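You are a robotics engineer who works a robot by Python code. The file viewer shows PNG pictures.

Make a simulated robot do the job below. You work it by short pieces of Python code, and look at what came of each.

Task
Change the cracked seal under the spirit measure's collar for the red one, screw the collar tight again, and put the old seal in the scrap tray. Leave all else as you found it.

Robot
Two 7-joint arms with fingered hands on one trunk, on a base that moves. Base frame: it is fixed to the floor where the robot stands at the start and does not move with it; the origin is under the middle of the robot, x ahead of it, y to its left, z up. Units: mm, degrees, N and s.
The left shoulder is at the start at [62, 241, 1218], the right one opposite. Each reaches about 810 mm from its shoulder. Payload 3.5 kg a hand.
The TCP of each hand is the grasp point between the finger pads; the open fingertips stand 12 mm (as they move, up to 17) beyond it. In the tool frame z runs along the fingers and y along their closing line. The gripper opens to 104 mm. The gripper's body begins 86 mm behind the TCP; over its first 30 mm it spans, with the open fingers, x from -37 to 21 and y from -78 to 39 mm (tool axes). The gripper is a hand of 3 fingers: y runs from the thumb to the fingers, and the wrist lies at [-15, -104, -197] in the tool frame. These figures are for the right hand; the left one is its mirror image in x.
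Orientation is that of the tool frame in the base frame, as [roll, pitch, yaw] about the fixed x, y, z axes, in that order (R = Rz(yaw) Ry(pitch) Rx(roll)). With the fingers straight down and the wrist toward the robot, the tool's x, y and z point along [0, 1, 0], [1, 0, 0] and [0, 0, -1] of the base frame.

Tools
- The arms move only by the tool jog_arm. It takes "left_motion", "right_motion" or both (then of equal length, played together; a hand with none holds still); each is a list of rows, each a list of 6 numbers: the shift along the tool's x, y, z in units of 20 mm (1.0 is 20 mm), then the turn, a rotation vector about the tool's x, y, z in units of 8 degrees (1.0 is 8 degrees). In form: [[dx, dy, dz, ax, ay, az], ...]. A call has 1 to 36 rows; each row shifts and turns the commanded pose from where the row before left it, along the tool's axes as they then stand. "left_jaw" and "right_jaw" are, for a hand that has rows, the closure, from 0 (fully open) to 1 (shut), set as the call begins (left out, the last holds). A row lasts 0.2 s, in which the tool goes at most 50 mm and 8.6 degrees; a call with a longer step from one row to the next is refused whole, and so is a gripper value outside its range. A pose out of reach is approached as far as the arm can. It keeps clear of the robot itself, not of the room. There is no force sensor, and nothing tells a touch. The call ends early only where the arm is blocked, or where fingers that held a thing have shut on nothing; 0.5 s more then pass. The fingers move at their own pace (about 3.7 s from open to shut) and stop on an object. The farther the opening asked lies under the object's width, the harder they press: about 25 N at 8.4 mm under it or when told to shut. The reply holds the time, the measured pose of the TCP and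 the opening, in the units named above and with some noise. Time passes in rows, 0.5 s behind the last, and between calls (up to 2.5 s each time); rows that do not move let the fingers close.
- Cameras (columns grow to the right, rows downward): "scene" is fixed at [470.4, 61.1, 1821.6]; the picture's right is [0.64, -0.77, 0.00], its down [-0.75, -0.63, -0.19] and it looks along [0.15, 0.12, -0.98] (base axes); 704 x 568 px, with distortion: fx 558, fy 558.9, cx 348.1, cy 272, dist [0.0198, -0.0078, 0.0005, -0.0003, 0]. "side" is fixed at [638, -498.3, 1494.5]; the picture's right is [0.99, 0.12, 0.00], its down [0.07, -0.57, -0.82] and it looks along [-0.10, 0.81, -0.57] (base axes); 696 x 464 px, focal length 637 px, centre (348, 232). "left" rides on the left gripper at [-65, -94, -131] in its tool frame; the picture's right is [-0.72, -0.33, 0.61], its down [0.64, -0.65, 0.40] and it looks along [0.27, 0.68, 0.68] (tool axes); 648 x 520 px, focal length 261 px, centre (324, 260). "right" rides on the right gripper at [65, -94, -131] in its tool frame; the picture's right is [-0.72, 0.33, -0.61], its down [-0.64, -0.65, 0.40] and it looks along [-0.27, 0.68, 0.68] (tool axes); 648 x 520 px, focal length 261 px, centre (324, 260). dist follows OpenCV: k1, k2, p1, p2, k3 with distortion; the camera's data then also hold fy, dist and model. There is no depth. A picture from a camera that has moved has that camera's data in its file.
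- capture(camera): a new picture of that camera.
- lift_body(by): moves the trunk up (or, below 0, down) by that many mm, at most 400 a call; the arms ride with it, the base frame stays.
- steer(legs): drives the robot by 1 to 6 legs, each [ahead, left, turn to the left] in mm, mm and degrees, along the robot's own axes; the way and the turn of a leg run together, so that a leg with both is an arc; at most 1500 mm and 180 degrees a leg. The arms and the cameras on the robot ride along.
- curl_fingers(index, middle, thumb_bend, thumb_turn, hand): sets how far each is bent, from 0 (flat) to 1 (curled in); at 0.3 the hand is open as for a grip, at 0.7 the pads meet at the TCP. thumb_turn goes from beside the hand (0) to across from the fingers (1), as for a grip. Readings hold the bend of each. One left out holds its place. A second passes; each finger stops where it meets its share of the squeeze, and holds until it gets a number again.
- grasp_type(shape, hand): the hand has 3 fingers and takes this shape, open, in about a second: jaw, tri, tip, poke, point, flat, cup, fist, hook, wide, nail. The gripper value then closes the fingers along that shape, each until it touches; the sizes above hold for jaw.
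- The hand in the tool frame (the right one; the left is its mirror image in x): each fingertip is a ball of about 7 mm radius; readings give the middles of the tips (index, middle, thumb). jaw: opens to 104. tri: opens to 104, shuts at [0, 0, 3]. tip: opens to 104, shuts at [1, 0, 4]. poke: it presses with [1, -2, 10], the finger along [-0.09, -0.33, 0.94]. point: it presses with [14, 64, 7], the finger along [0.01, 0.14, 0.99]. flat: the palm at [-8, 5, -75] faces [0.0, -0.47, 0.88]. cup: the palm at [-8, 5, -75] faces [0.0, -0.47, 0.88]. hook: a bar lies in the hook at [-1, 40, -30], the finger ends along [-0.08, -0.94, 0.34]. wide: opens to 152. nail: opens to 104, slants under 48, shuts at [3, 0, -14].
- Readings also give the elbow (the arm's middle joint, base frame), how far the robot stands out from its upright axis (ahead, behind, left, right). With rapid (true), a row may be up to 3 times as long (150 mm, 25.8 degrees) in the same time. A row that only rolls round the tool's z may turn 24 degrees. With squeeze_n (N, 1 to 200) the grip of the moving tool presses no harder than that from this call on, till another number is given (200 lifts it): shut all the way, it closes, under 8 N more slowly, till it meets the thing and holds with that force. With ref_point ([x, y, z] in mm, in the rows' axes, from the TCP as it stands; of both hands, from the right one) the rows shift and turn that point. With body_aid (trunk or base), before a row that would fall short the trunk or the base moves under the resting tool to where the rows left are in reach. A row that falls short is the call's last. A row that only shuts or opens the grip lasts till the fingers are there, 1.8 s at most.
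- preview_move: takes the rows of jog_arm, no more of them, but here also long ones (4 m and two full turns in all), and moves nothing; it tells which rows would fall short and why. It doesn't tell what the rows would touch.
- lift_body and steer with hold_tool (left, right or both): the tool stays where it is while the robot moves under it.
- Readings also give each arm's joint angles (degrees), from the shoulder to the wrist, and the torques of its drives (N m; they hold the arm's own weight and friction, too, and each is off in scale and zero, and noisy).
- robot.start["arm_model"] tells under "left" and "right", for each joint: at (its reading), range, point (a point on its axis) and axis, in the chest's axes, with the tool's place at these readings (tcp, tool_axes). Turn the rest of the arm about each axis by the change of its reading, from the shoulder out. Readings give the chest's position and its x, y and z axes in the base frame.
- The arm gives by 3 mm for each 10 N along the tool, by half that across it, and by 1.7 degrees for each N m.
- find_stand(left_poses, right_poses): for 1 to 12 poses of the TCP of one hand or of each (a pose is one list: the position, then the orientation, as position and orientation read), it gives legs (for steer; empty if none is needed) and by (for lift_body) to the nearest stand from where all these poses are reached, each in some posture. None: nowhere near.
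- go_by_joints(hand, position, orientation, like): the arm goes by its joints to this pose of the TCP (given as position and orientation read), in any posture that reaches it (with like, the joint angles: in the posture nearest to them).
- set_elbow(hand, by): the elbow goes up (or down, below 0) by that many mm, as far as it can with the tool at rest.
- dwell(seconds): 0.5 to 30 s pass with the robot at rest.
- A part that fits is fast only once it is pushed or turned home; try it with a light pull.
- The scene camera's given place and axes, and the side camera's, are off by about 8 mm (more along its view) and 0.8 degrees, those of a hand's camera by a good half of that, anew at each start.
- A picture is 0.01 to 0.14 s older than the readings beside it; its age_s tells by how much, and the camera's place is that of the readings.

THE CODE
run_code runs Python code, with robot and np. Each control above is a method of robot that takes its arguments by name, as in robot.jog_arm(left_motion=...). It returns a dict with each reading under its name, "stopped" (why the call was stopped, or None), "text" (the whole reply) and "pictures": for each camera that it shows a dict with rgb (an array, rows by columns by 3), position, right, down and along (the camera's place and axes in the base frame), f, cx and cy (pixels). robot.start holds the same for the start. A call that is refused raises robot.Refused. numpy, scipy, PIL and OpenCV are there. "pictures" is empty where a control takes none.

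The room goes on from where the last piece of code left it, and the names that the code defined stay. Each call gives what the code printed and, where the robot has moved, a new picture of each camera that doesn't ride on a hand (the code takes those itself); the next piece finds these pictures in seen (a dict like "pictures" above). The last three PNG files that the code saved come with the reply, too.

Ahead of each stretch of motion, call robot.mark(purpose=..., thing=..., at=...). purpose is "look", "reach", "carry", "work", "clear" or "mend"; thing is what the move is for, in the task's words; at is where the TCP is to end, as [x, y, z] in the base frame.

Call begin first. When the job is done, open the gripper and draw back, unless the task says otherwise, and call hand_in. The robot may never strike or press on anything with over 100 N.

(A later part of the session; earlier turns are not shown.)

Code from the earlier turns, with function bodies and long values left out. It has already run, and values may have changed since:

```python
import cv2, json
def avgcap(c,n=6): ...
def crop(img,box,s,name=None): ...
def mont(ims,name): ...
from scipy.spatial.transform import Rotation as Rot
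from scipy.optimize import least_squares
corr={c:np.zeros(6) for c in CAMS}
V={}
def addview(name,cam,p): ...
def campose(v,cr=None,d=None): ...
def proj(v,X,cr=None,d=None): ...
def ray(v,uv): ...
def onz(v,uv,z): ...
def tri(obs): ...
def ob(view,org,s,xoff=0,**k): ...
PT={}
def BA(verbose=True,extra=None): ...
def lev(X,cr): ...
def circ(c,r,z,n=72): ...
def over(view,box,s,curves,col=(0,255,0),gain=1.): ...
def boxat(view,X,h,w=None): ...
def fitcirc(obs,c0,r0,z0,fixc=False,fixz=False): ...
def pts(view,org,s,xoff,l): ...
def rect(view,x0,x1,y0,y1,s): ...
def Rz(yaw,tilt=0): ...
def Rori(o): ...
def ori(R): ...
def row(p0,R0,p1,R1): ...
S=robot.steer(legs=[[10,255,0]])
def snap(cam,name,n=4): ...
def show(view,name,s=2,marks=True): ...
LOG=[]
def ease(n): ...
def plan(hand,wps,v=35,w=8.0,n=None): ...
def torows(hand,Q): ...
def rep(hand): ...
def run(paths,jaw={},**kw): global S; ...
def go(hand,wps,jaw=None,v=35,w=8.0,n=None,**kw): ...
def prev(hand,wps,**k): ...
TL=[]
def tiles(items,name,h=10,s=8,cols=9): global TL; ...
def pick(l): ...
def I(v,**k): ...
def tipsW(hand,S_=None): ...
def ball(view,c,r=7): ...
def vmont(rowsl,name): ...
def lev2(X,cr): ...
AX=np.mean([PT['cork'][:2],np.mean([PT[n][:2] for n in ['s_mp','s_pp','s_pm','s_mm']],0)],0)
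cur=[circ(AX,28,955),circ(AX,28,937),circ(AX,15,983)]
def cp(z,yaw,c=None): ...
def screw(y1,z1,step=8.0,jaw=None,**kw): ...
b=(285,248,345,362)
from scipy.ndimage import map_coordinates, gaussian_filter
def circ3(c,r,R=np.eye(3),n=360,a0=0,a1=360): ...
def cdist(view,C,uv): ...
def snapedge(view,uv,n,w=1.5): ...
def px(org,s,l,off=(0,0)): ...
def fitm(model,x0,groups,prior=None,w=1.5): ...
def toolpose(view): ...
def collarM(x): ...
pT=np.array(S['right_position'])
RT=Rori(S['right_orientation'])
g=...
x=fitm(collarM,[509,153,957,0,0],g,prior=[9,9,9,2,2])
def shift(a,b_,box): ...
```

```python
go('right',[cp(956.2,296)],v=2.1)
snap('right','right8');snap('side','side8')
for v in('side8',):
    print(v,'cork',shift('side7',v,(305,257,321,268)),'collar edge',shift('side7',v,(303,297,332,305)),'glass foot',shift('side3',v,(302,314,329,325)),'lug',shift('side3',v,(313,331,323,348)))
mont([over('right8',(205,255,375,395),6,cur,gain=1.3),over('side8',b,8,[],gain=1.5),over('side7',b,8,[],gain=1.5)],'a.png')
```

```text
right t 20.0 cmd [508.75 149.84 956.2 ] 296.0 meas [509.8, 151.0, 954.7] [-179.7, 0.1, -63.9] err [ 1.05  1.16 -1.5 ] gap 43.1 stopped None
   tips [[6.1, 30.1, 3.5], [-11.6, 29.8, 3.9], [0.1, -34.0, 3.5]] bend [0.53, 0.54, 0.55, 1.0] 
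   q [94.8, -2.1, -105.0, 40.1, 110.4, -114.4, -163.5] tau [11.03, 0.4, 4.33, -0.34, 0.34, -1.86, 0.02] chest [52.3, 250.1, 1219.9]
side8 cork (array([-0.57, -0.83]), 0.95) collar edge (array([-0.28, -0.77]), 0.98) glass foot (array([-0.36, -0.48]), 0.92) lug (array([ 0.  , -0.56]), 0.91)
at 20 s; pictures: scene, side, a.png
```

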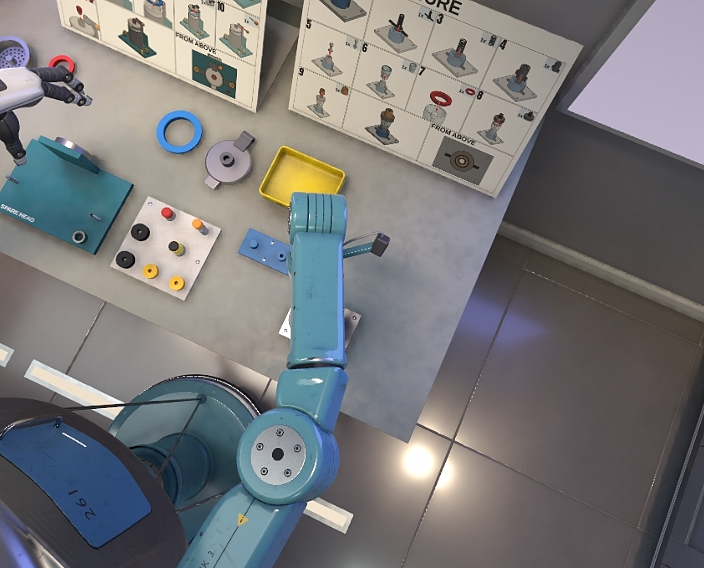

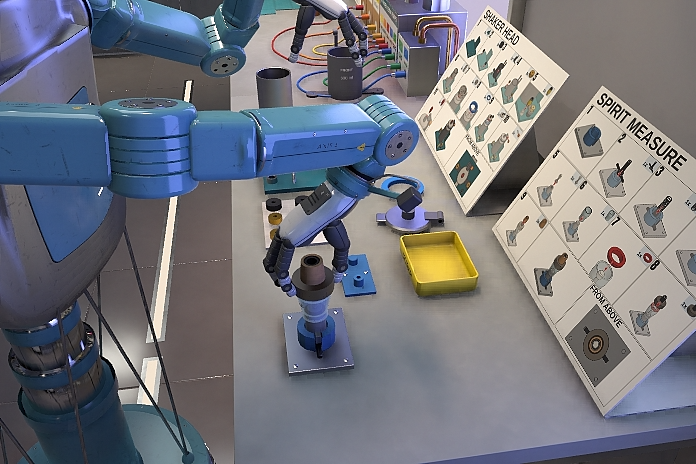

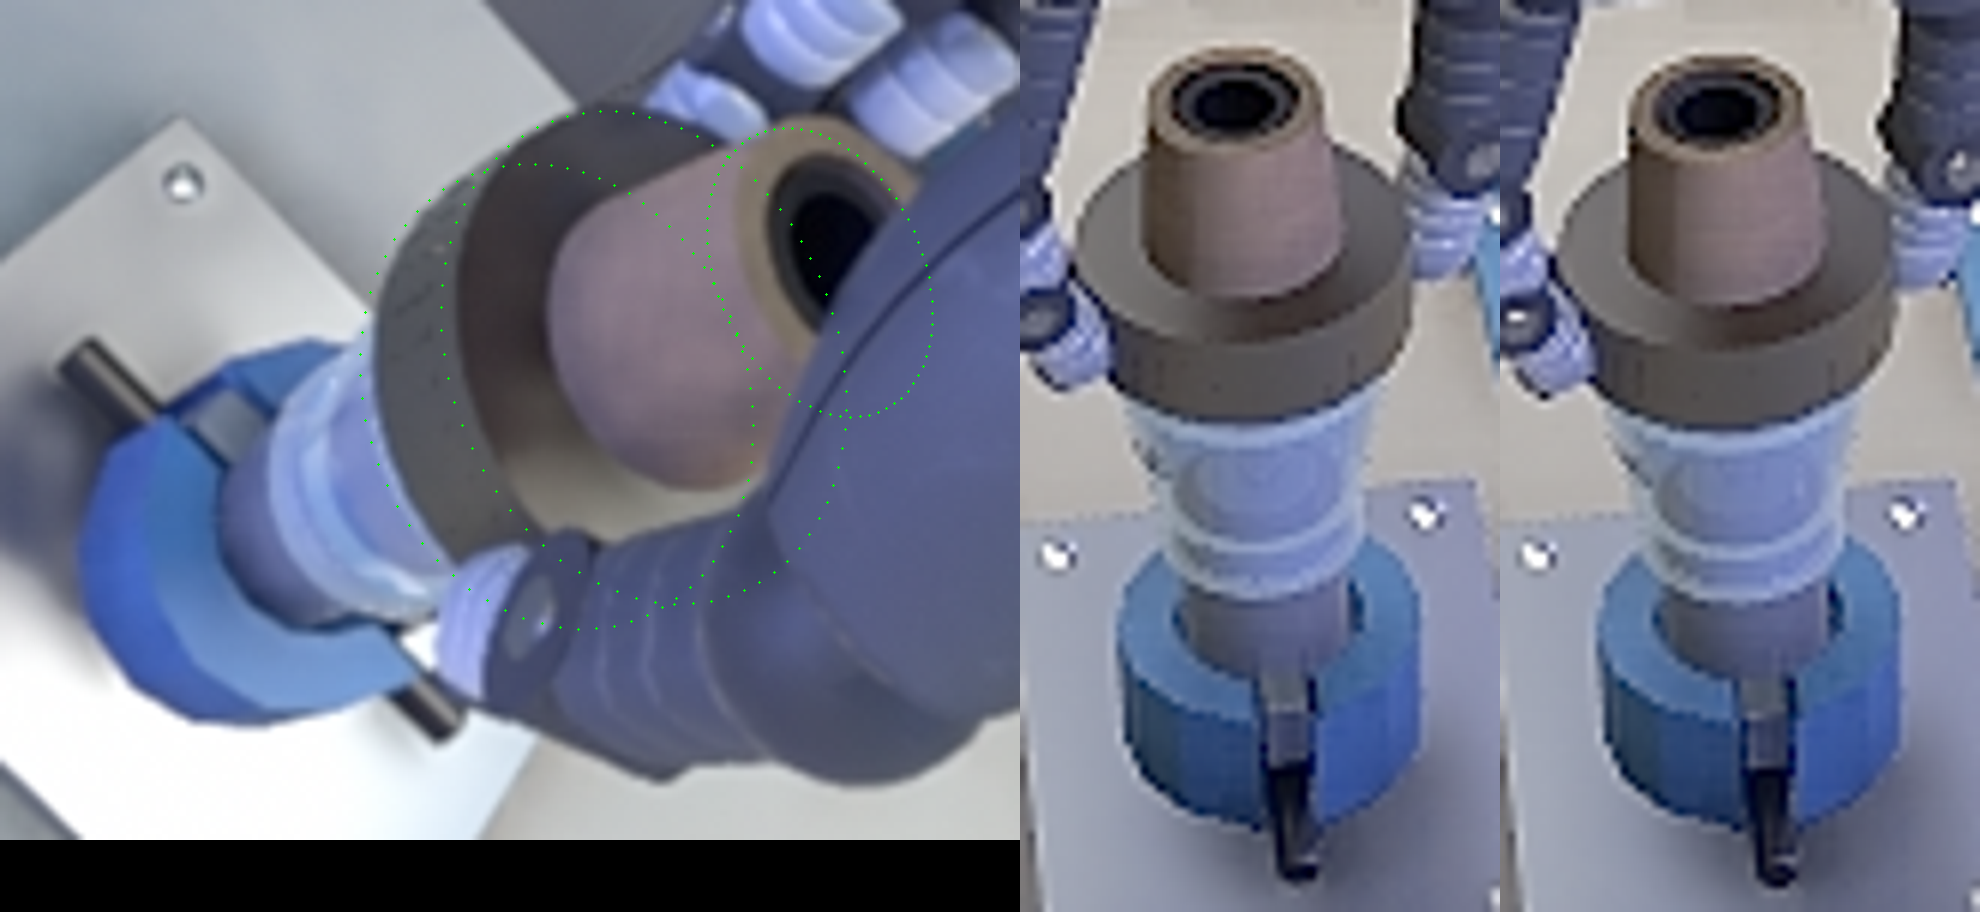

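```python
robot.mark(purpose='reach',thing="spirit measure's collar",at=[510,151,952])
n=17
Q=[cp(953,296),cp(952.2,296),cp(952.2,296),cp(952.2,296)]+[cp(952.2,296-322*t) for t in ease(n)]
print(np.abs(np.diff(np.array(Q)[:,3])).max())
print(robot.preview_move(right_motion=torows('right',np.array(Q)))['text'])
try:
    run({'right':np.array(Q)},{'right':0.2})
    snap('right','right9');snap('side','side9')
    print('cork',shift('side4','side9',(309,257,321,268)),'collar edge',shift('side4','side9',(303,297,332,305)),'glass foot',shift('side3','side9',(302,314,329,325)),'lug',shift('side3','side9',(313,331,323,348)))
    mont([over('right9',(205,255,375,395),6,cur,gain=1.3),over('side9',b,8,[],gain=1.5),over('side4',b,8,[],gain=1.5)],'a.png')
except robot.Refused as e: print('refused',e)
```

```text
20.909090909090935
every row is in reach
right fingertips at the last pose, as now bent (base frame): [[502.0, 120.0, 949.0], [487.0, 129.0, 949.0], [525.0, 180.0, 950.0]]
right t 24.7 cmd [510.6  149.84 952.2 ] -26.0 meas [509.8, 150.8, 952.2] [179.8, -0.2, -26.1] err [-0.8   0.96  0.  ] gap 82.7 stopped None
   tips [[6.2, 48.2, 3.9], [-10.9, 49.1, 4.2], [0.4, -49.7, 3.2]] bend [0.38, 0.38, 0.38, 0.98] 
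   q [101.2, -1.5, -114.6, 58.9, 102.6, -108.4, 172.7] tau [9.52, -0.03, 5.37, -0.93, -0.23, -0.87, -0.07] chest [52.1, 250.1, 1219.8]
cork (array([ 0.28, -0.9 ]), 0.97) collar edge (array([ 0.03, -0.59]), 0.95) glass foot (array([0.18, 0.15]), 0.97) lug (array([ 0.13, -0.06]), 0.9)
at 25 s; pictures: scene, side, a.png
```

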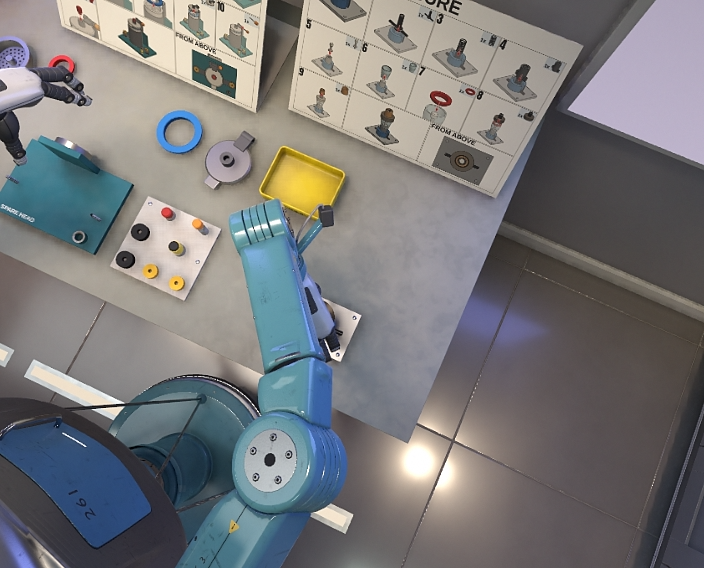

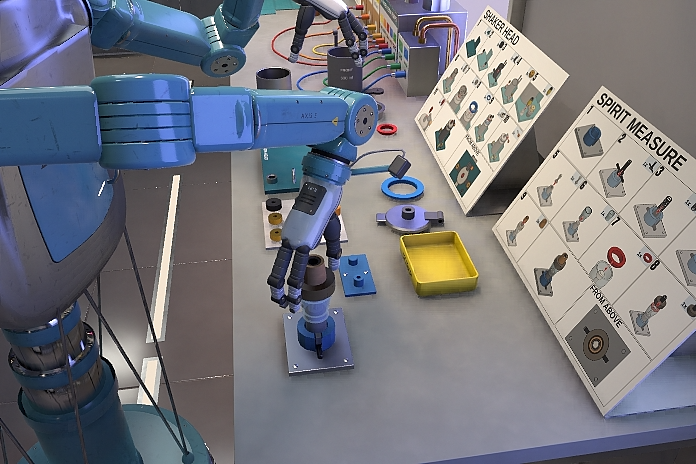

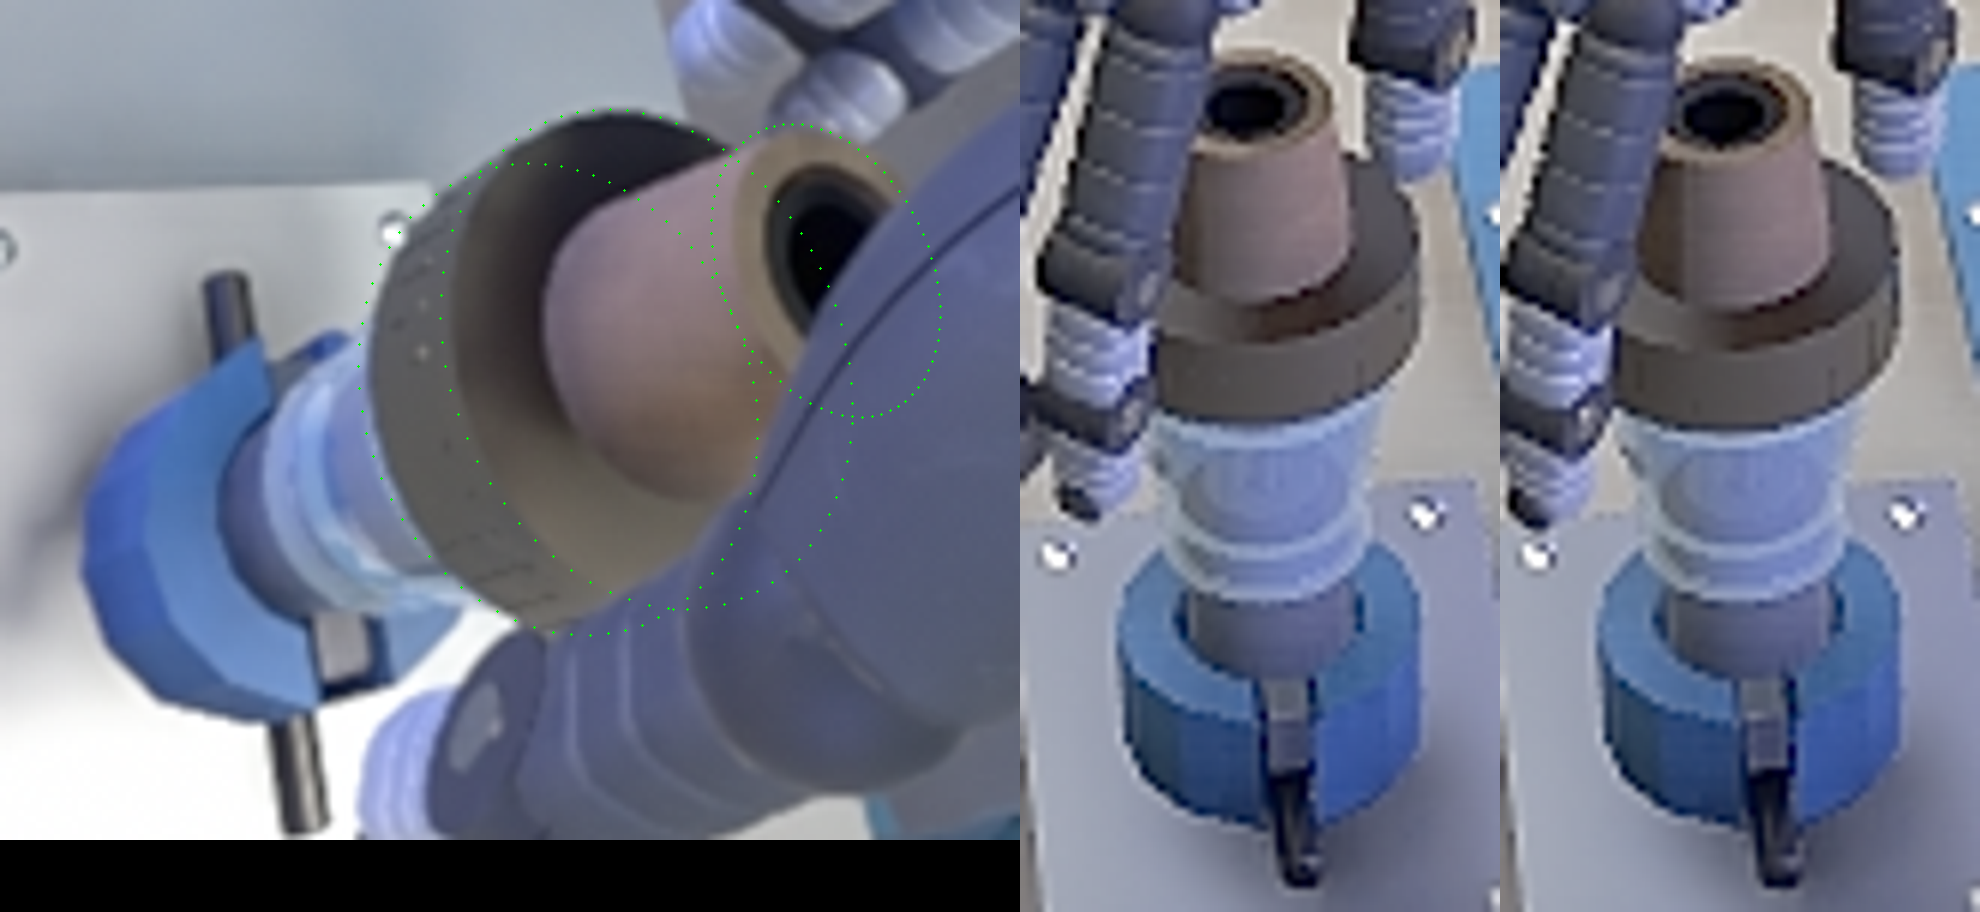

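```python
run({'right':np.array([cp(952.2,-26)]*5)},{'right':1.0})
robot.mark(purpose='work',thing="spirit measure's collar",at=[511,155,957])
screw(112,957.0,12)
snap('right','right10');snap('side','side10')
v='side10';print('cork',shift('side3',v,(305,257,321,268)),'collar edge',shift('side3',v,(303,297,332,305)),'glass foot',shift('side3',v,(302,314,329,325)),'lug',shift('side3',v,(313,331,323,348)))
mont([over('right10',(205,255,375,395),6,cur,gain=1.3),over('side10',b,8,[],gain=1.5),over('side3',b,8,[],gain=1.5)],'a.png')
```

```text
right t 27.5 cmd [510.6  149.84 952.2 ] -26.0 meas [509.8, 150.9, 952.2] [180.0, 0.0, -25.7] err [-0.8   1.06  0.  ] gap 44.1 stopped None
   tips [[6.0, 30.7, 4.4], [-11.7, 28.6, 4.1], [0.1, -34.3, 2.7]] bend [0.53, 0.53, 0.55, 1.0] 
   q [101.2, -1.5, -114.5, 59.1, 102.4, -108.3, 172.6] tau [9.92, 0.0, 4.89, -0.82, -0.07, -1.01, -0.04] chest [52.1, 250.1, 1219.8]
right t 31.0 cmd [510.78 155.12 957.  ] 112.0 meas [510.6, 154.2, 957.0] [179.9, 0.0, 112.1] err [-0.18 -0.92  0.  ] gap 43.3 stopped None
   tips [[6.0, 30.7, 4.4], [-11.7, 28.6, 4.1], [-0.5, -32.9, 3.2]] bend [0.53, 0.53, 0.55, 1.0] 
   q [114.4, 32.1, -124.3, 114.0, 52.1, -46.4, 80.1] tau [8.15, -0.25, 8.23, -0.06, -0.28, 0.18, -0.01] chest [52.4, 250.1, 1219.8]
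Traceback (most recent call last):
  File "code22", line 6, in <module>
    v='side10';print('cork',shift('side3',v,(305,257,321,268)),'collar edge',shift('side3',v,(303,297,332,305)),'glass foot',shift('side3',v,(302,314,329,325)),'lug',shift('side3',v,(313,331,323,348)))
                            ~~~~~^^^^^^^^^^^^^^^^^^^^^^^^^^^^^
  File "code19", line 18, in shift
    cc,W=cv2.findTransformECC(A[box[1]:box[3],box[0]:box[2]],B_,W,cv2.MOTION_TRANSLATION,(3,100,1e-5),None,1)
         ~~~~~~~~~~~~~~~~~~~~^^^^^^^^^^^^^^^^^^^^^^^^^^^^^^^^^^^^^^^^^^^^^^^^^^^^^^^^^^^^^^^^^^^^^^^^^^^^^^^^
cv2.error: OpenCV(4.12.0) /io/opencv/modules/video/src/ecc.cpp:589: error: (-7:Iterations do not converge) The algorithm stopped before its convergence. The correlation is going to be minimized. Images may be uncorrelated or non-overlapped in function 'findTransformECC'
at 31 s; pictures: scene, side
```

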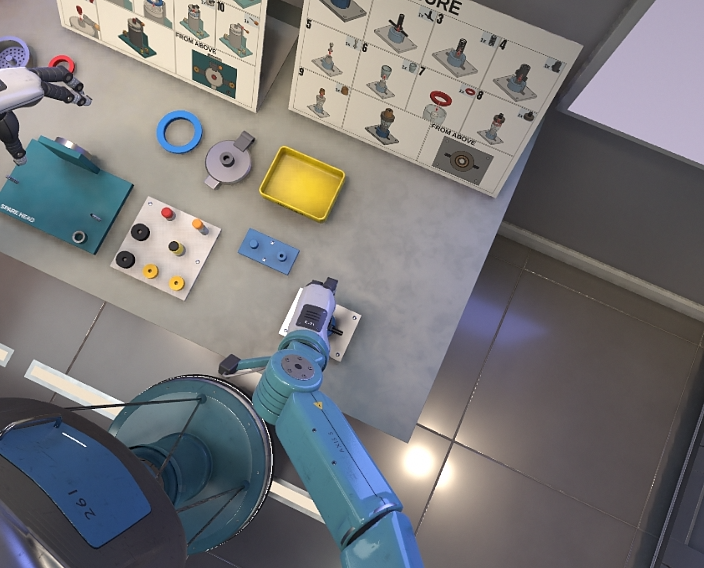

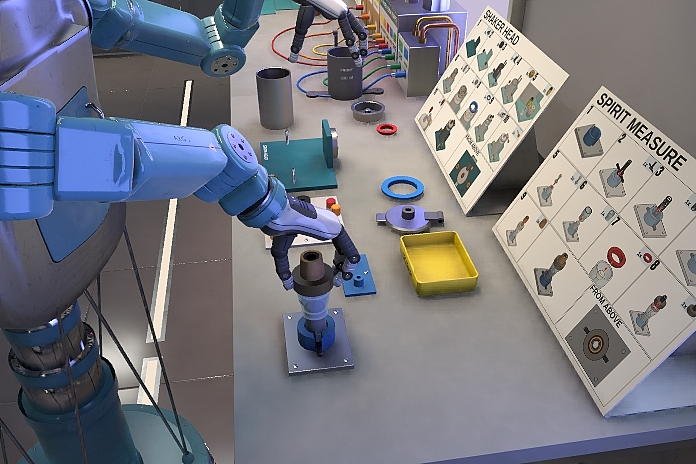

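```python
def shift(a,b_,box,m=9):
    s=6
    A=np.array(crop(V[a]['rgb'],box,s)).astype(np.float32);B_=np.array(crop(V[b_]['rgb'],(box[0]-m,box[1]-m,box[2]+m,box[3]+m),s)).astype(np.float32)
    r=cv2.matchTemplate(B_,A,cv2.TM_CCOEFF_NORMED);_,mx,_,l=cv2.minMaxLoc(r)
    return np.round(np.array(l)/s-m,2),round(mx,2)
def state(v): print(v,'cork',shift('side3',v,(305,257,321,268)),'collar edge',shift('side3',v,(303,297,332,305)),'glass foot',shift('side3',v,(302,314,329,325)),'lug',shift('side3',v,(315,335,322,348)),'bar',shift('side3',v,(315,350,325,361)))
state('side10');state('side9');state('side8')
mont([over('right10',(205,255,375,395),6,cur,gain=1.3),over('side10',b,8,[],gain=1.5),over('side3',b,8,[],gain=1.5)],'a.png')
```

```text
side10 cork (array([-1.67, -5.67]), 0.9) collar edge (array([-1.67, -5.17]), 0.93) glass foot (array([-0.5 , -2.83]), 0.91) lug (array([ 0.17, -2.5 ]), 0.83) bar (array([-0.17, -1.83]), 0.84)
side9 cork (array([ 0.33, -0.83]), 0.84) collar edge (array([ 0.  , -0.67]), 0.96) glass foot (array([0.17, 0.  ]), 0.98) lug (array([0., 0.]), 0.86) bar (array([0.17, 0.  ]), 0.98)
side8 cork (array([-1.33, -1.17]), 0.93) collar edge (array([-1.17, -0.83]), 0.97) glass foot (array([-0.17, -0.5 ]), 0.94) lug (array([ 0.  , -0.83]), 0.92) bar (array([-0.17, -0.5 ]), 0.95)
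at 31 s; pictures: a.png
```

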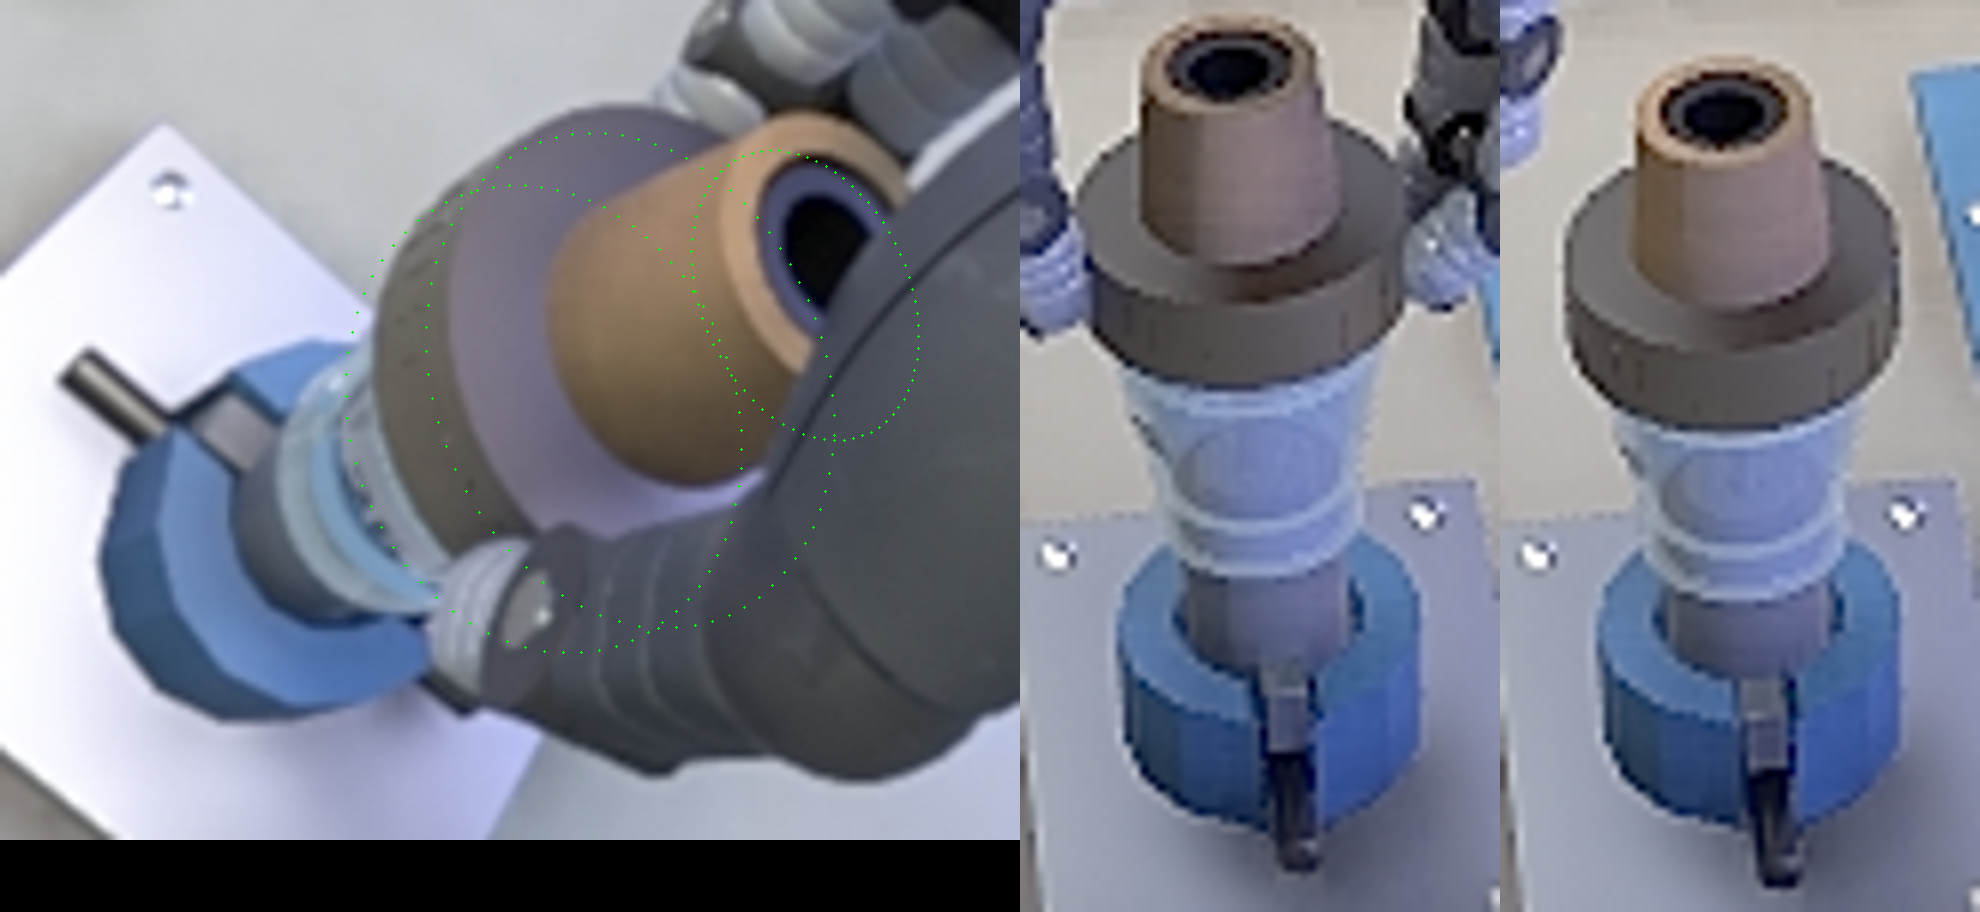

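```python
def vis(v,names,m=8):
    out=[];h,w=V[v]['rgb'].shape[:2];t,R=campose(V[v])
    for n in names:
        if (PT[n]-t)@R[:,2]<20: continue
        u=proj(v,PT[n])
        if m<u[0]<w-m and m<u[1]<h-m:
            if V[v]['cam']=='right' and u[0]>275 and u[1]>250 and u[1]<400: continue
            if V[v]['cam']=='right' and u[0]>400 and u[1]>200: continue
            out.append((v,n,u))
    return out
NM=['s_mp','s_pp','s_pm','s_mm','bs1','bs2','bh','ws','lid','fa','y1','B_tr','B_tl','c_pp','c_mp','c_mm','c_pm']
it=sum([vis(v,NM) for v in ['right4','right6','right7','right8','right9','right10']],[])
tiles(it,'a.png',h=10,s=8,cols=10)
```

```text
at 31 s; pictures: a.png
```

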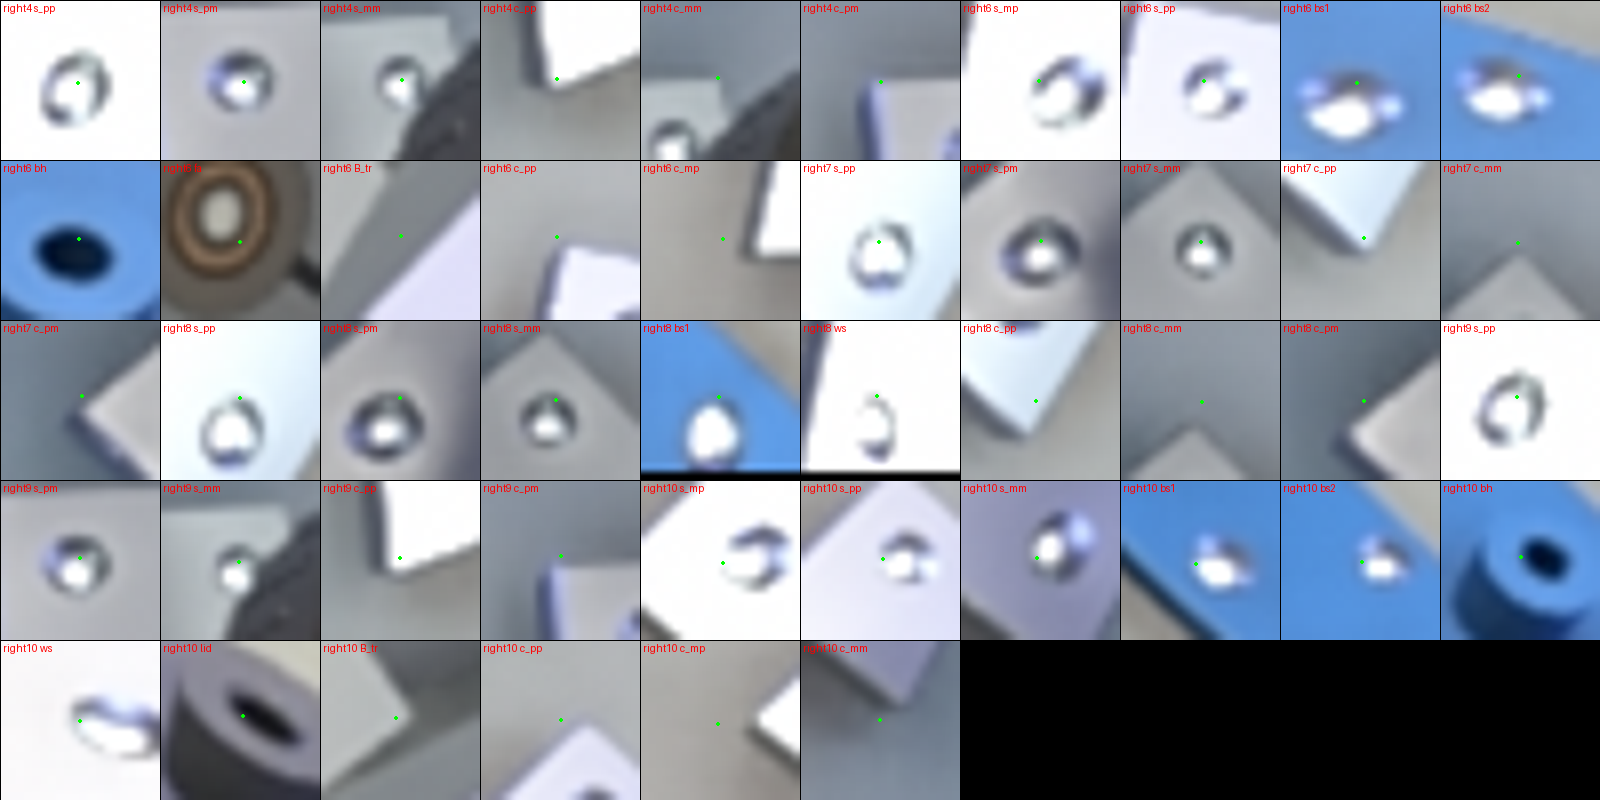

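```python
def picked(l):
    out={}
    for x,y in l:
        for v,n,o_,p,s,T in TL:
            if p[0]<=x<p[0]+T and p[1]<=y<p[1]+T: out.setdefault(v,{})[n]=o_+(np.array([x,y])-p)/s
    return out
PK=picked([(76,89),(241,82),(401,82),(555,87),(720,80),(878,83),(1069,93),(1215,89),(1350,103),(1502,92),(74,255),(220,214),(569,246),(756,254),(881,255),(1041,253),(1203,250),(1368,249),(1520,254),(83,412),(232,433),(386,428),(548,420),(1027,434),(1194,426),(1351,433),(1511,409),(77,566),(238,570),(394,572),(555,567),(757,558),(908,559),(1062,548),(1222,565),(1385,560),(1546,559),(116,728),(264,721),(412,716),(587,722),(755,720)])
CT={}
for h in('left','right'):
    v=V[h+'0'];Rt=Rori(robot.start[h+'_orientation']);CT[h]=(Rt.T@(v['position']-np.array(robot.start[h+'_position'])),Rt.T@v['R'])
print(CT)
def tcp_of(view,true=True):
    v=V[view];h=v['cam'];ct,cR=CT[h]
    if not true:
        Rt=v['R']@cR.T;return v['position']-Rt@ct,Rt
    c=corr[h];ct2=ct+cR@c[:3];cR2=cR@Rot.from_rotvec(np.radians(c[3:])).as_matrix()
    t,R=campose(v);Rt=R@cR2.T;return t-Rt@ct2,Rt
def pnp(view,obs,sg=(1.5,1.5,1.5,.4,.4,.4)):
    v=V[view];X=np.array([PT[n] for n in obs]);U=np.array(list(obs.values()))
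    s=least_squares(lambda d:np.r_[(proj(v,X,None,d)-U).ravel()/.3,d/np.array(sg)],np.zeros(6),loss='soft_l1');v['d']=s.x
    p,R=tcp_of(view);p0,R0=tcp_of(view,False)
    print(view,'true',p,'true-read',p-p0,'rot',np.degrees(Rot.from_matrix(R@R0.T).as_rotvec()),'rms',(np.sqrt(np.mean(s.fun[:-6]**2))*.3).round(2))
for v,ob_ in PK.items(): pnp(v,ob_)
for v in ['right0','right1','right2','right3','left0','left1']:
    p,R=tcp_of(v);p0,R0=tcp_of(v,False);print(v,p-p0,np.degrees(Rot.from_matrix(R@R0.T).as_rotvec()))
g=[('right10','top',px((205,255),6,[(450,250),(452,340),(475,425),(518,500),(478,172),(535,122),(620,104),(690,119)])),
('right10','bot',px((205,255),6,[(388,275),(373,350),(382,440),(423,527)])),
('right10','stem',px((205,255),6,[(756,215),(770,172),(812,155),(858,175),(767,280),(795,322)])),
('side10','stem',px((285,248),8,[(1165,67),(1292,65),(1228,27),(1228,103)],(1020,0))),
('side10','bot',px((285,248),8,[(1245,390),(1165,375),(1325,377),(1380,340)],(1020,0)))]
x=fitm(collarM,[509,153,960,0,0],g,prior=[9,9,9,2,2])
pT,RT=tcp_of('right10');print('in tool',RT.T@(x[:3]-pT))
```

```text
{'left': (array([ -64.8 ,  -93.77, -131.56]), array([[-0.72,  0.64,  0.27],
       [-0.33, -0.65,  0.68],
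       [ 0.61,  0.4 ,  0.68]])), 'right': (array([  65.2 ,  -95.53, -131.93]), array([[-0.72, -0.64, -0.27],
       [ 0.33, -0.65,  0.68],
       [-0.61,  0.4 ,  0.68]]))}
right4 true [507.39 149.77 949.26] true-read [-0.37 -0.44 -0.8 ] rot [-0.05  0.    0.04] rms 0.11
right6 true [510.56 154.58 949.19] true-read [-0.6   1.08 -1.99] rot [ 0.34 -0.12 -1.26] rms 0.2
right7 true [507.24 149.13 951.74] true-read [-0.48 -0.97  0.  ] rot [-0.12 -0.03 -0.05] rms 0.16
right8 true [507.16 148.14 954.18] true-read [-1.82 -1.95  0.73] rot [-0.14  0.2   0.07] rms 0.19
right9 true [509.17 148.27 951.47] true-read [-0.23 -0.94  0.25] rot [-0.1  -0.02  0.09] rms 0.12
right10 true [510.2  157.7  954.64] true-read [-2.24  1.57 -0.64] rot [-0.05  0.18 -0.04] rms 0.22
right0 [-0.12  0.13 -0.18] [-0.03  0.02  0.04]
right1 [ 0.06 -0.06  0.22] [ 0.01 -0.02  0.  ]
right2 [ 0.13 -0.2   0.28] [-0.03 -0.01 -0.  ]
right3 [-0.06  0.19 -0.15] [-0.01 -0.04 -0.07]
left0 [ 0.24  0.07 -0.15] [-0.02  0.02  0.01]
left1 [-0.2  -0.03  0.06] [-0. -0. -0.]
fit [507.68 155.35 960.93  -1.79  -1.22] sd [0.15 0.11 0.18 0.27 0.27] rms px 0.44
in tool [-1.22 -3.21 -6.29]
at 31 s; pictures: none, as the robot has not moved
```

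```python
CT['right']=(np.array([65.,-94,-131.2]),CT['right'][1]);CT['left']=(np.array([-65.,-94,-131.2]),CT['left'][1])
for v,i in [('right2',0),('right3',1),('right4',2),('right5',3),('right6',4),('right7',5),('right8',6),('right9',7),('right10',9)]:
    c,yaw=LOG[i][0]['right'];p0,R0=tcp_of(v,False);p,R=tcp_of(v)
    print(v,yaw,'read-cmd',np.array(LOG[i][1]['right_position'])-c,'pic-cmd',p0-c,'true-cmd',p-c,'rot true-cmd',np.degrees(Rot.from_matrix(R@Rz(yaw).T).as_rotvec()))
for v in ['right0','right1','left0','left1','left3','left6']: print(v,tcp_of(v,False)[0])
print(S['pictures'].keys())
```

```text
right2 30.0 read-cmd [0.  1.  0.2] pic-cmd [-0.38  1.43 -0.81] true-cmd [-0.25  1.23 -0.53] rot true-cmd [0.04 0.14 0.12]
right3 -30.0 read-cmd [-1.3 -0.7 -0.5] pic-cmd [-0.96 -1.55  0.9 ] true-cmd [-1.02 -1.36  0.75] rot true-cmd [-0.13 -0.04 -0.02]
right4 -28.0 read-cmd [-2.16 -0.15 -0.1 ] pic-cmd [-1.8  -0.17  0.29] true-cmd [-2.18 -0.61 -0.51] rot true-cmd [-0.23  0.13  0.11]
right5 -28.0 read-cmd [-0.06 -0.55  1.6 ] pic-cmd [ 0.27 -0.38  0.18] true-cmd [ 0.27 -0.38  0.18] rot true-cmd [-0.01  0.09  0.07]
right6 80.0 read-cmd [0.34 0.57 0.4 ] pic-cmd [-0.57  0.44 -0.29] true-cmd [-1.16  1.55 -2.28] rot true-cmd [ 0.15 -0.5  -1.25]
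right7 296.0 read-cmd [ 0.95 -0.14  0.6 ] pic-cmd [0.43 0.73 0.26] true-cmd [-0.05 -0.23  0.27] rot true-cmd [ 0.04  0.08 -0.39]
right8 296.0 read-cmd [ 1.05  1.16 -1.5 ] pic-cmd [ 1.69  0.75 -2.01] true-cmd [-0.13 -1.2  -1.28] rot true-cmd [ 0.07 -0.04  0.16]
right9 -26.0 read-cmd [-0.8   0.96  0.  ] pic-cmd [-0.35  0.66 -0.25] true-cmd [-0.58 -0.28 -0.  ] rot true-cmd [-0.17 -0.2  -0.05]
right10 112.0 read-cmd [-0.18 -0.92  0.  ] pic-cmd [ 0.16  0.62 -0.99] true-cmd [-2.07  2.19 -1.63] rot true-cmd [ 0.12  0.04 -0.03]
right0 [ 463.27  -87.2  1171.14]
right1 [ 472.65  163.68 1169.72]
left0 [ 460.23  333.3  1103.96]
left1 [ 470.12  583.64 1102.43]
left3 [ 470.17  583.5  1102.69]
left6 [ 470.44  584.12 1103.47]
dict_keys([])
at 31 s; pictures: none, as the robot has not moved
```

```python
E=np.array([-0.4,-2.0,0]);AXc=AX+[1.0,-0.4]
def cp(z,yaw,c=None):
    c=AXc if c is None else c
    return list(np.r_[c,z]-Rz(yaw)@E)+[yaw]
t=ease(17)
run({'right':np.array([cp(np.interp(tt,[0,.2,1],[957,954.3,955.3]),112+(296-112)*tt) for tt in t])})
snap('right','right11');snap('side','side11');state('side11')
mont([over('right11',(205,255,375,395),6,cur,gain=1.3),over('side11',b,8,[],gain=1.5),over('side3',b,8,[],gain=1.5)],'a.png')
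```

```text
right t 34.8 cmd [509.05 150.88 955.3 ] 296.0 meas [509.9, 151.1, 955.8] [-179.9, 0.2, -63.8] err [0.85 0.22 0.5 ] gap 43.3 stopped None
   tips [[6.0, 30.7, 4.4], [-11.7, 28.6, 4.1], [-0.5, -32.9, 3.2]] bend [0.53, 0.53, 0.55, 1.0] 
   q [94.7, -2.1, -104.2, 40.2, 110.0, -114.8, -163.3] tau [10.71, -0.18, 4.39, -0.44, 0.25, -1.46, 0.04] chest [52.3, 250.2, 1219.7]
side11 cork (array([-2. , -2.5]), 0.92) collar edge (array([-1.83, -2.17]), 0.93) glass foot (array([-0.5 , -0.67]), 0.93) lug (array([ 0., -1.]), 0.9) bar (array([ 0.5 , -0.17]), 0.91)
at 35 s; pictures: scene, side, a.png
```

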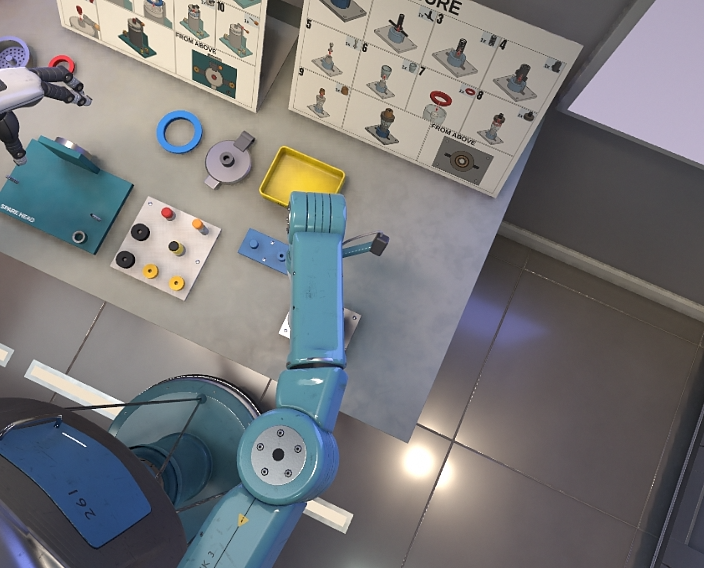

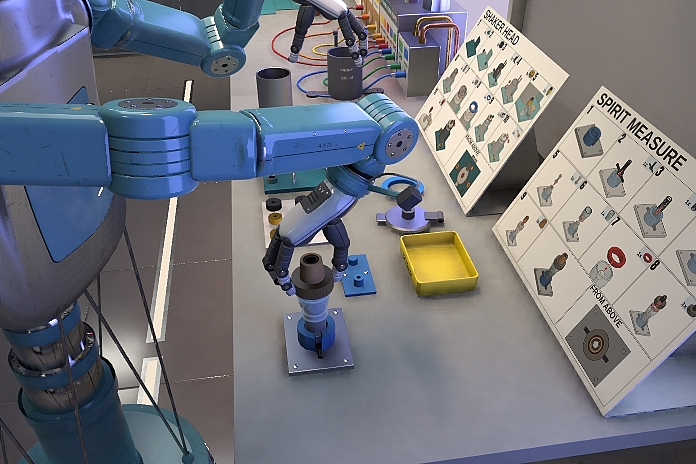

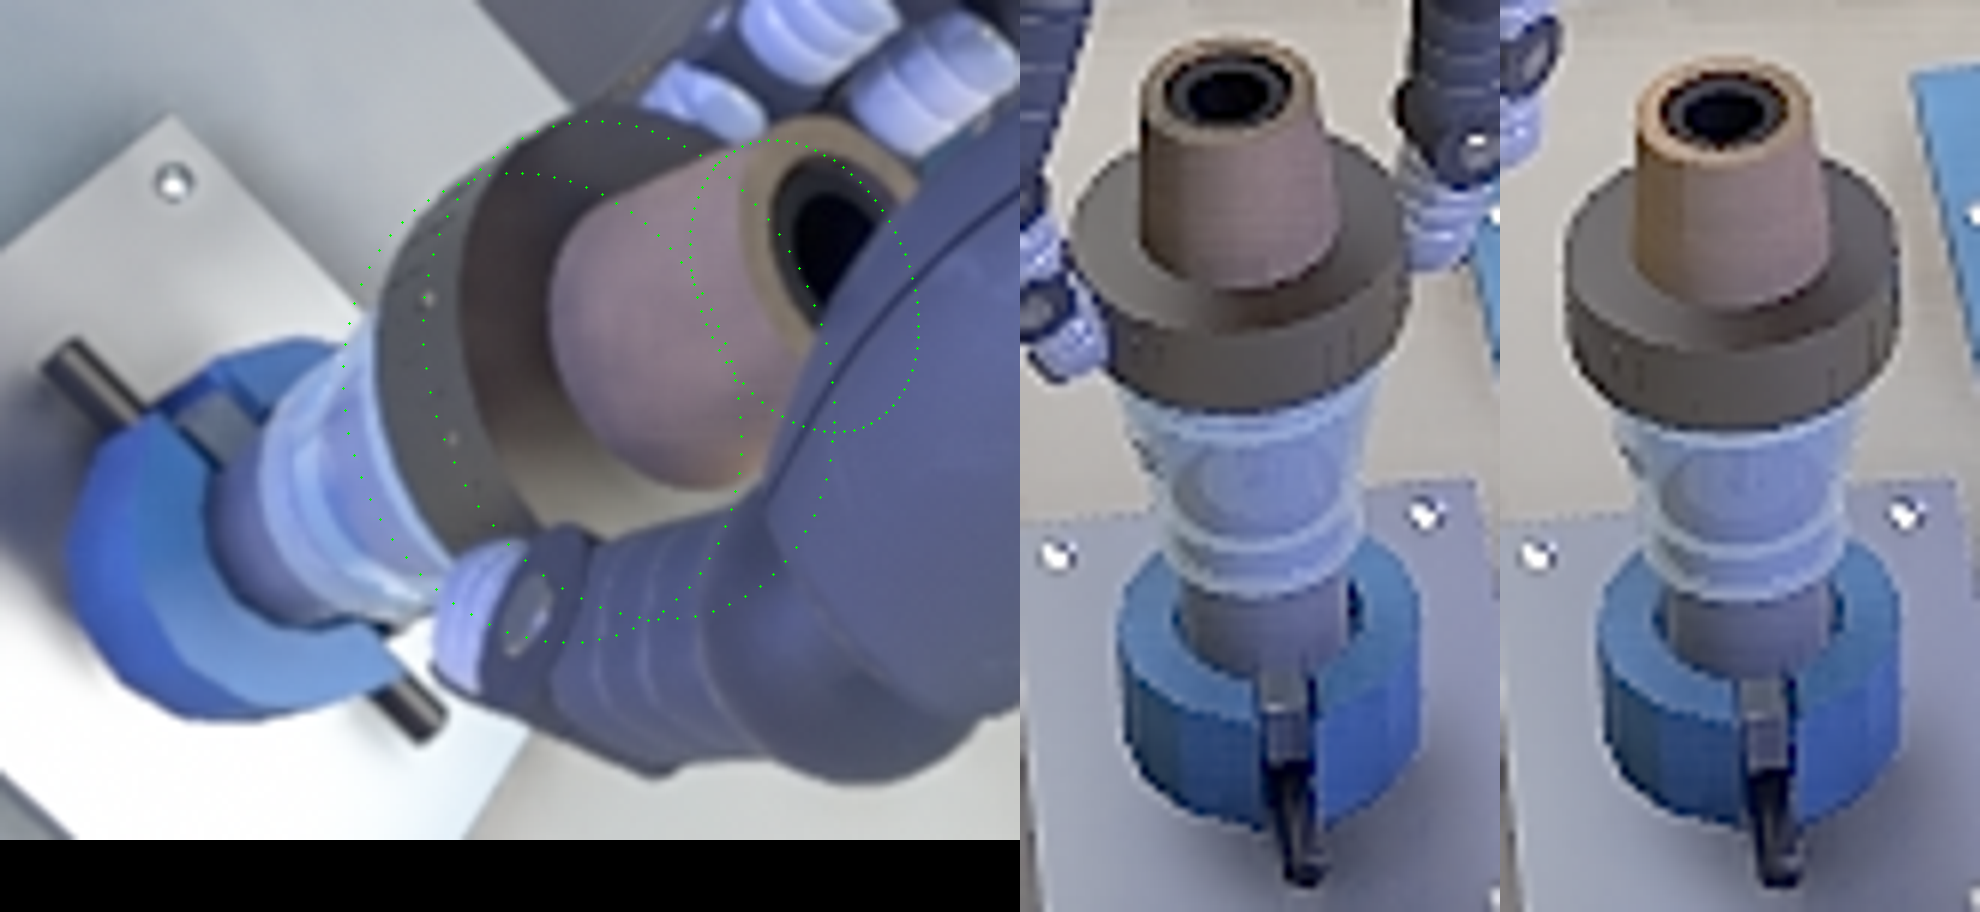

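```python
E=np.array([-0.45,-0.75,0]);AXc=AX+[2.1,-0.6]
robot.mark(purpose='reach',thing="spirit measure's collar",at=[511,151,953])
Q=[cp(954,296),cp(953.4,296),cp(953.4,296)]+[cp(953.4,296-322*t,AXc+t*np.array([-0.9,0.4])) for t in ease(17)]
run({'right':np.array(Q)},{'right':0.22})
snap('right','right12');snap('side','side12');state('side12')
run({'right':np.array([Q[-1]]*5)},{'right':1.0})
snap('right','right13');snap('side','side13');state('side13')
robot.mark(purpose='work',thing="spirit measure's collar",at=[512,153,957])
screw(112,956.8,12)
snap('right','right14');snap('side','side14');state('side14')
mont([over('right14',(205,255,375,395),6,cur,gain=1.3),over('side14',b,8,[],gain=1.5),over('side12',b,8,[],gain=1.5)],'a.png')
```

```text
right t 39.6 cmd [510.95 151.44 953.4 ] -26.0 meas [509.6, 152.2, 955.1] [-179.9, 0.0, -26.1] err [-1.35  0.76  1.7 ] gap 81.8 stopped None
   tips [[6.0, 48.3, 3.6], [-10.9, 47.7, 3.5], [-0.4, -48.2, 2.8]] bend [0.39, 0.39, 0.38, 0.98] 
   q [101.4, -1.6, -114.5, 58.8, 102.8, -108.4, 172.7] tau [9.64, -0.33, 5.15, -0.78, -0.21, -0.73, -0.06] chest [52.0, 249.9, 1220.0]
side12 cork (array([ 0.33, -2.  ]), 0.81) collar edge (array([ 0.17, -2.  ]), 0.94) glass foot (array([0., 0.]), 0.99) lug (array([ 0.  , -0.17]), 0.87) bar (array([0.5, 0. ]), 0.95)
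right t 42.3 cmd [510.95 151.44 953.4 ] -26.0 meas [509.5, 152.3, 954.9] [180.0, 0.0, -25.9] err [-1.45  0.86  1.5 ] gap 42.6 stopped None
   tips [[6.0, 29.2, 4.2], [-11.0, 26.9, 4.6], [0.3, -34.1, 2.9]] bend [0.53, 0.55, 0.55, 1.0] 
   q [101.3, -1.6, -114.5, 58.9, 102.7, -108.4, 172.6] tau [10.01, 0.03, 5.01, -1.02, -0.18, -0.75, -0.05] chest [52.0, 250.0, 1220.0]
side13 cork (array([ 1.33, -2.33]), 0.8) collar edge (array([ 2. , -2.5]), 0.76) glass foot (array([ 0.17, -0.17]), 0.97) lug (array([ 0.  , -0.33]), 0.78) bar (array([0.5 , 0.17]), 0.93)
right t 45.6 cmd [512.3  152.61 956.8 ] 112.0 meas [511.5, 150.8, 959.2] [179.9, 0.2, 112.2] err [-0.8  -1.81  2.4 ] gap 41.8 stopped None
   tips [[6.0, 29.2, 4.2], [-11.0, 26.9, 4.6], [1.4, -33.9, 3.1]] bend [0.53, 0.55, 0.55, 1.0] 
   q [115.7, 31.8, -125.7, 113.9, 52.9, -45.4, 79.9] tau [8.31, -0.33, 7.82, -0.6, -0.5, 0.11, 0.01] chest [52.3, 250.0, 1219.4]
side14 cork (array([-3.  , -5.17]), 0.92) collar edge (array([-2.83, -5.  ]), 0.96) glass foot (array([-0.5 , -0.67]), 0.92) lug (array([ 0.  , -0.67]), 0.84) bar (array([ 0.  , -0.33]), 0.93)
at 46 s; pictures: scene, side, a.png
```

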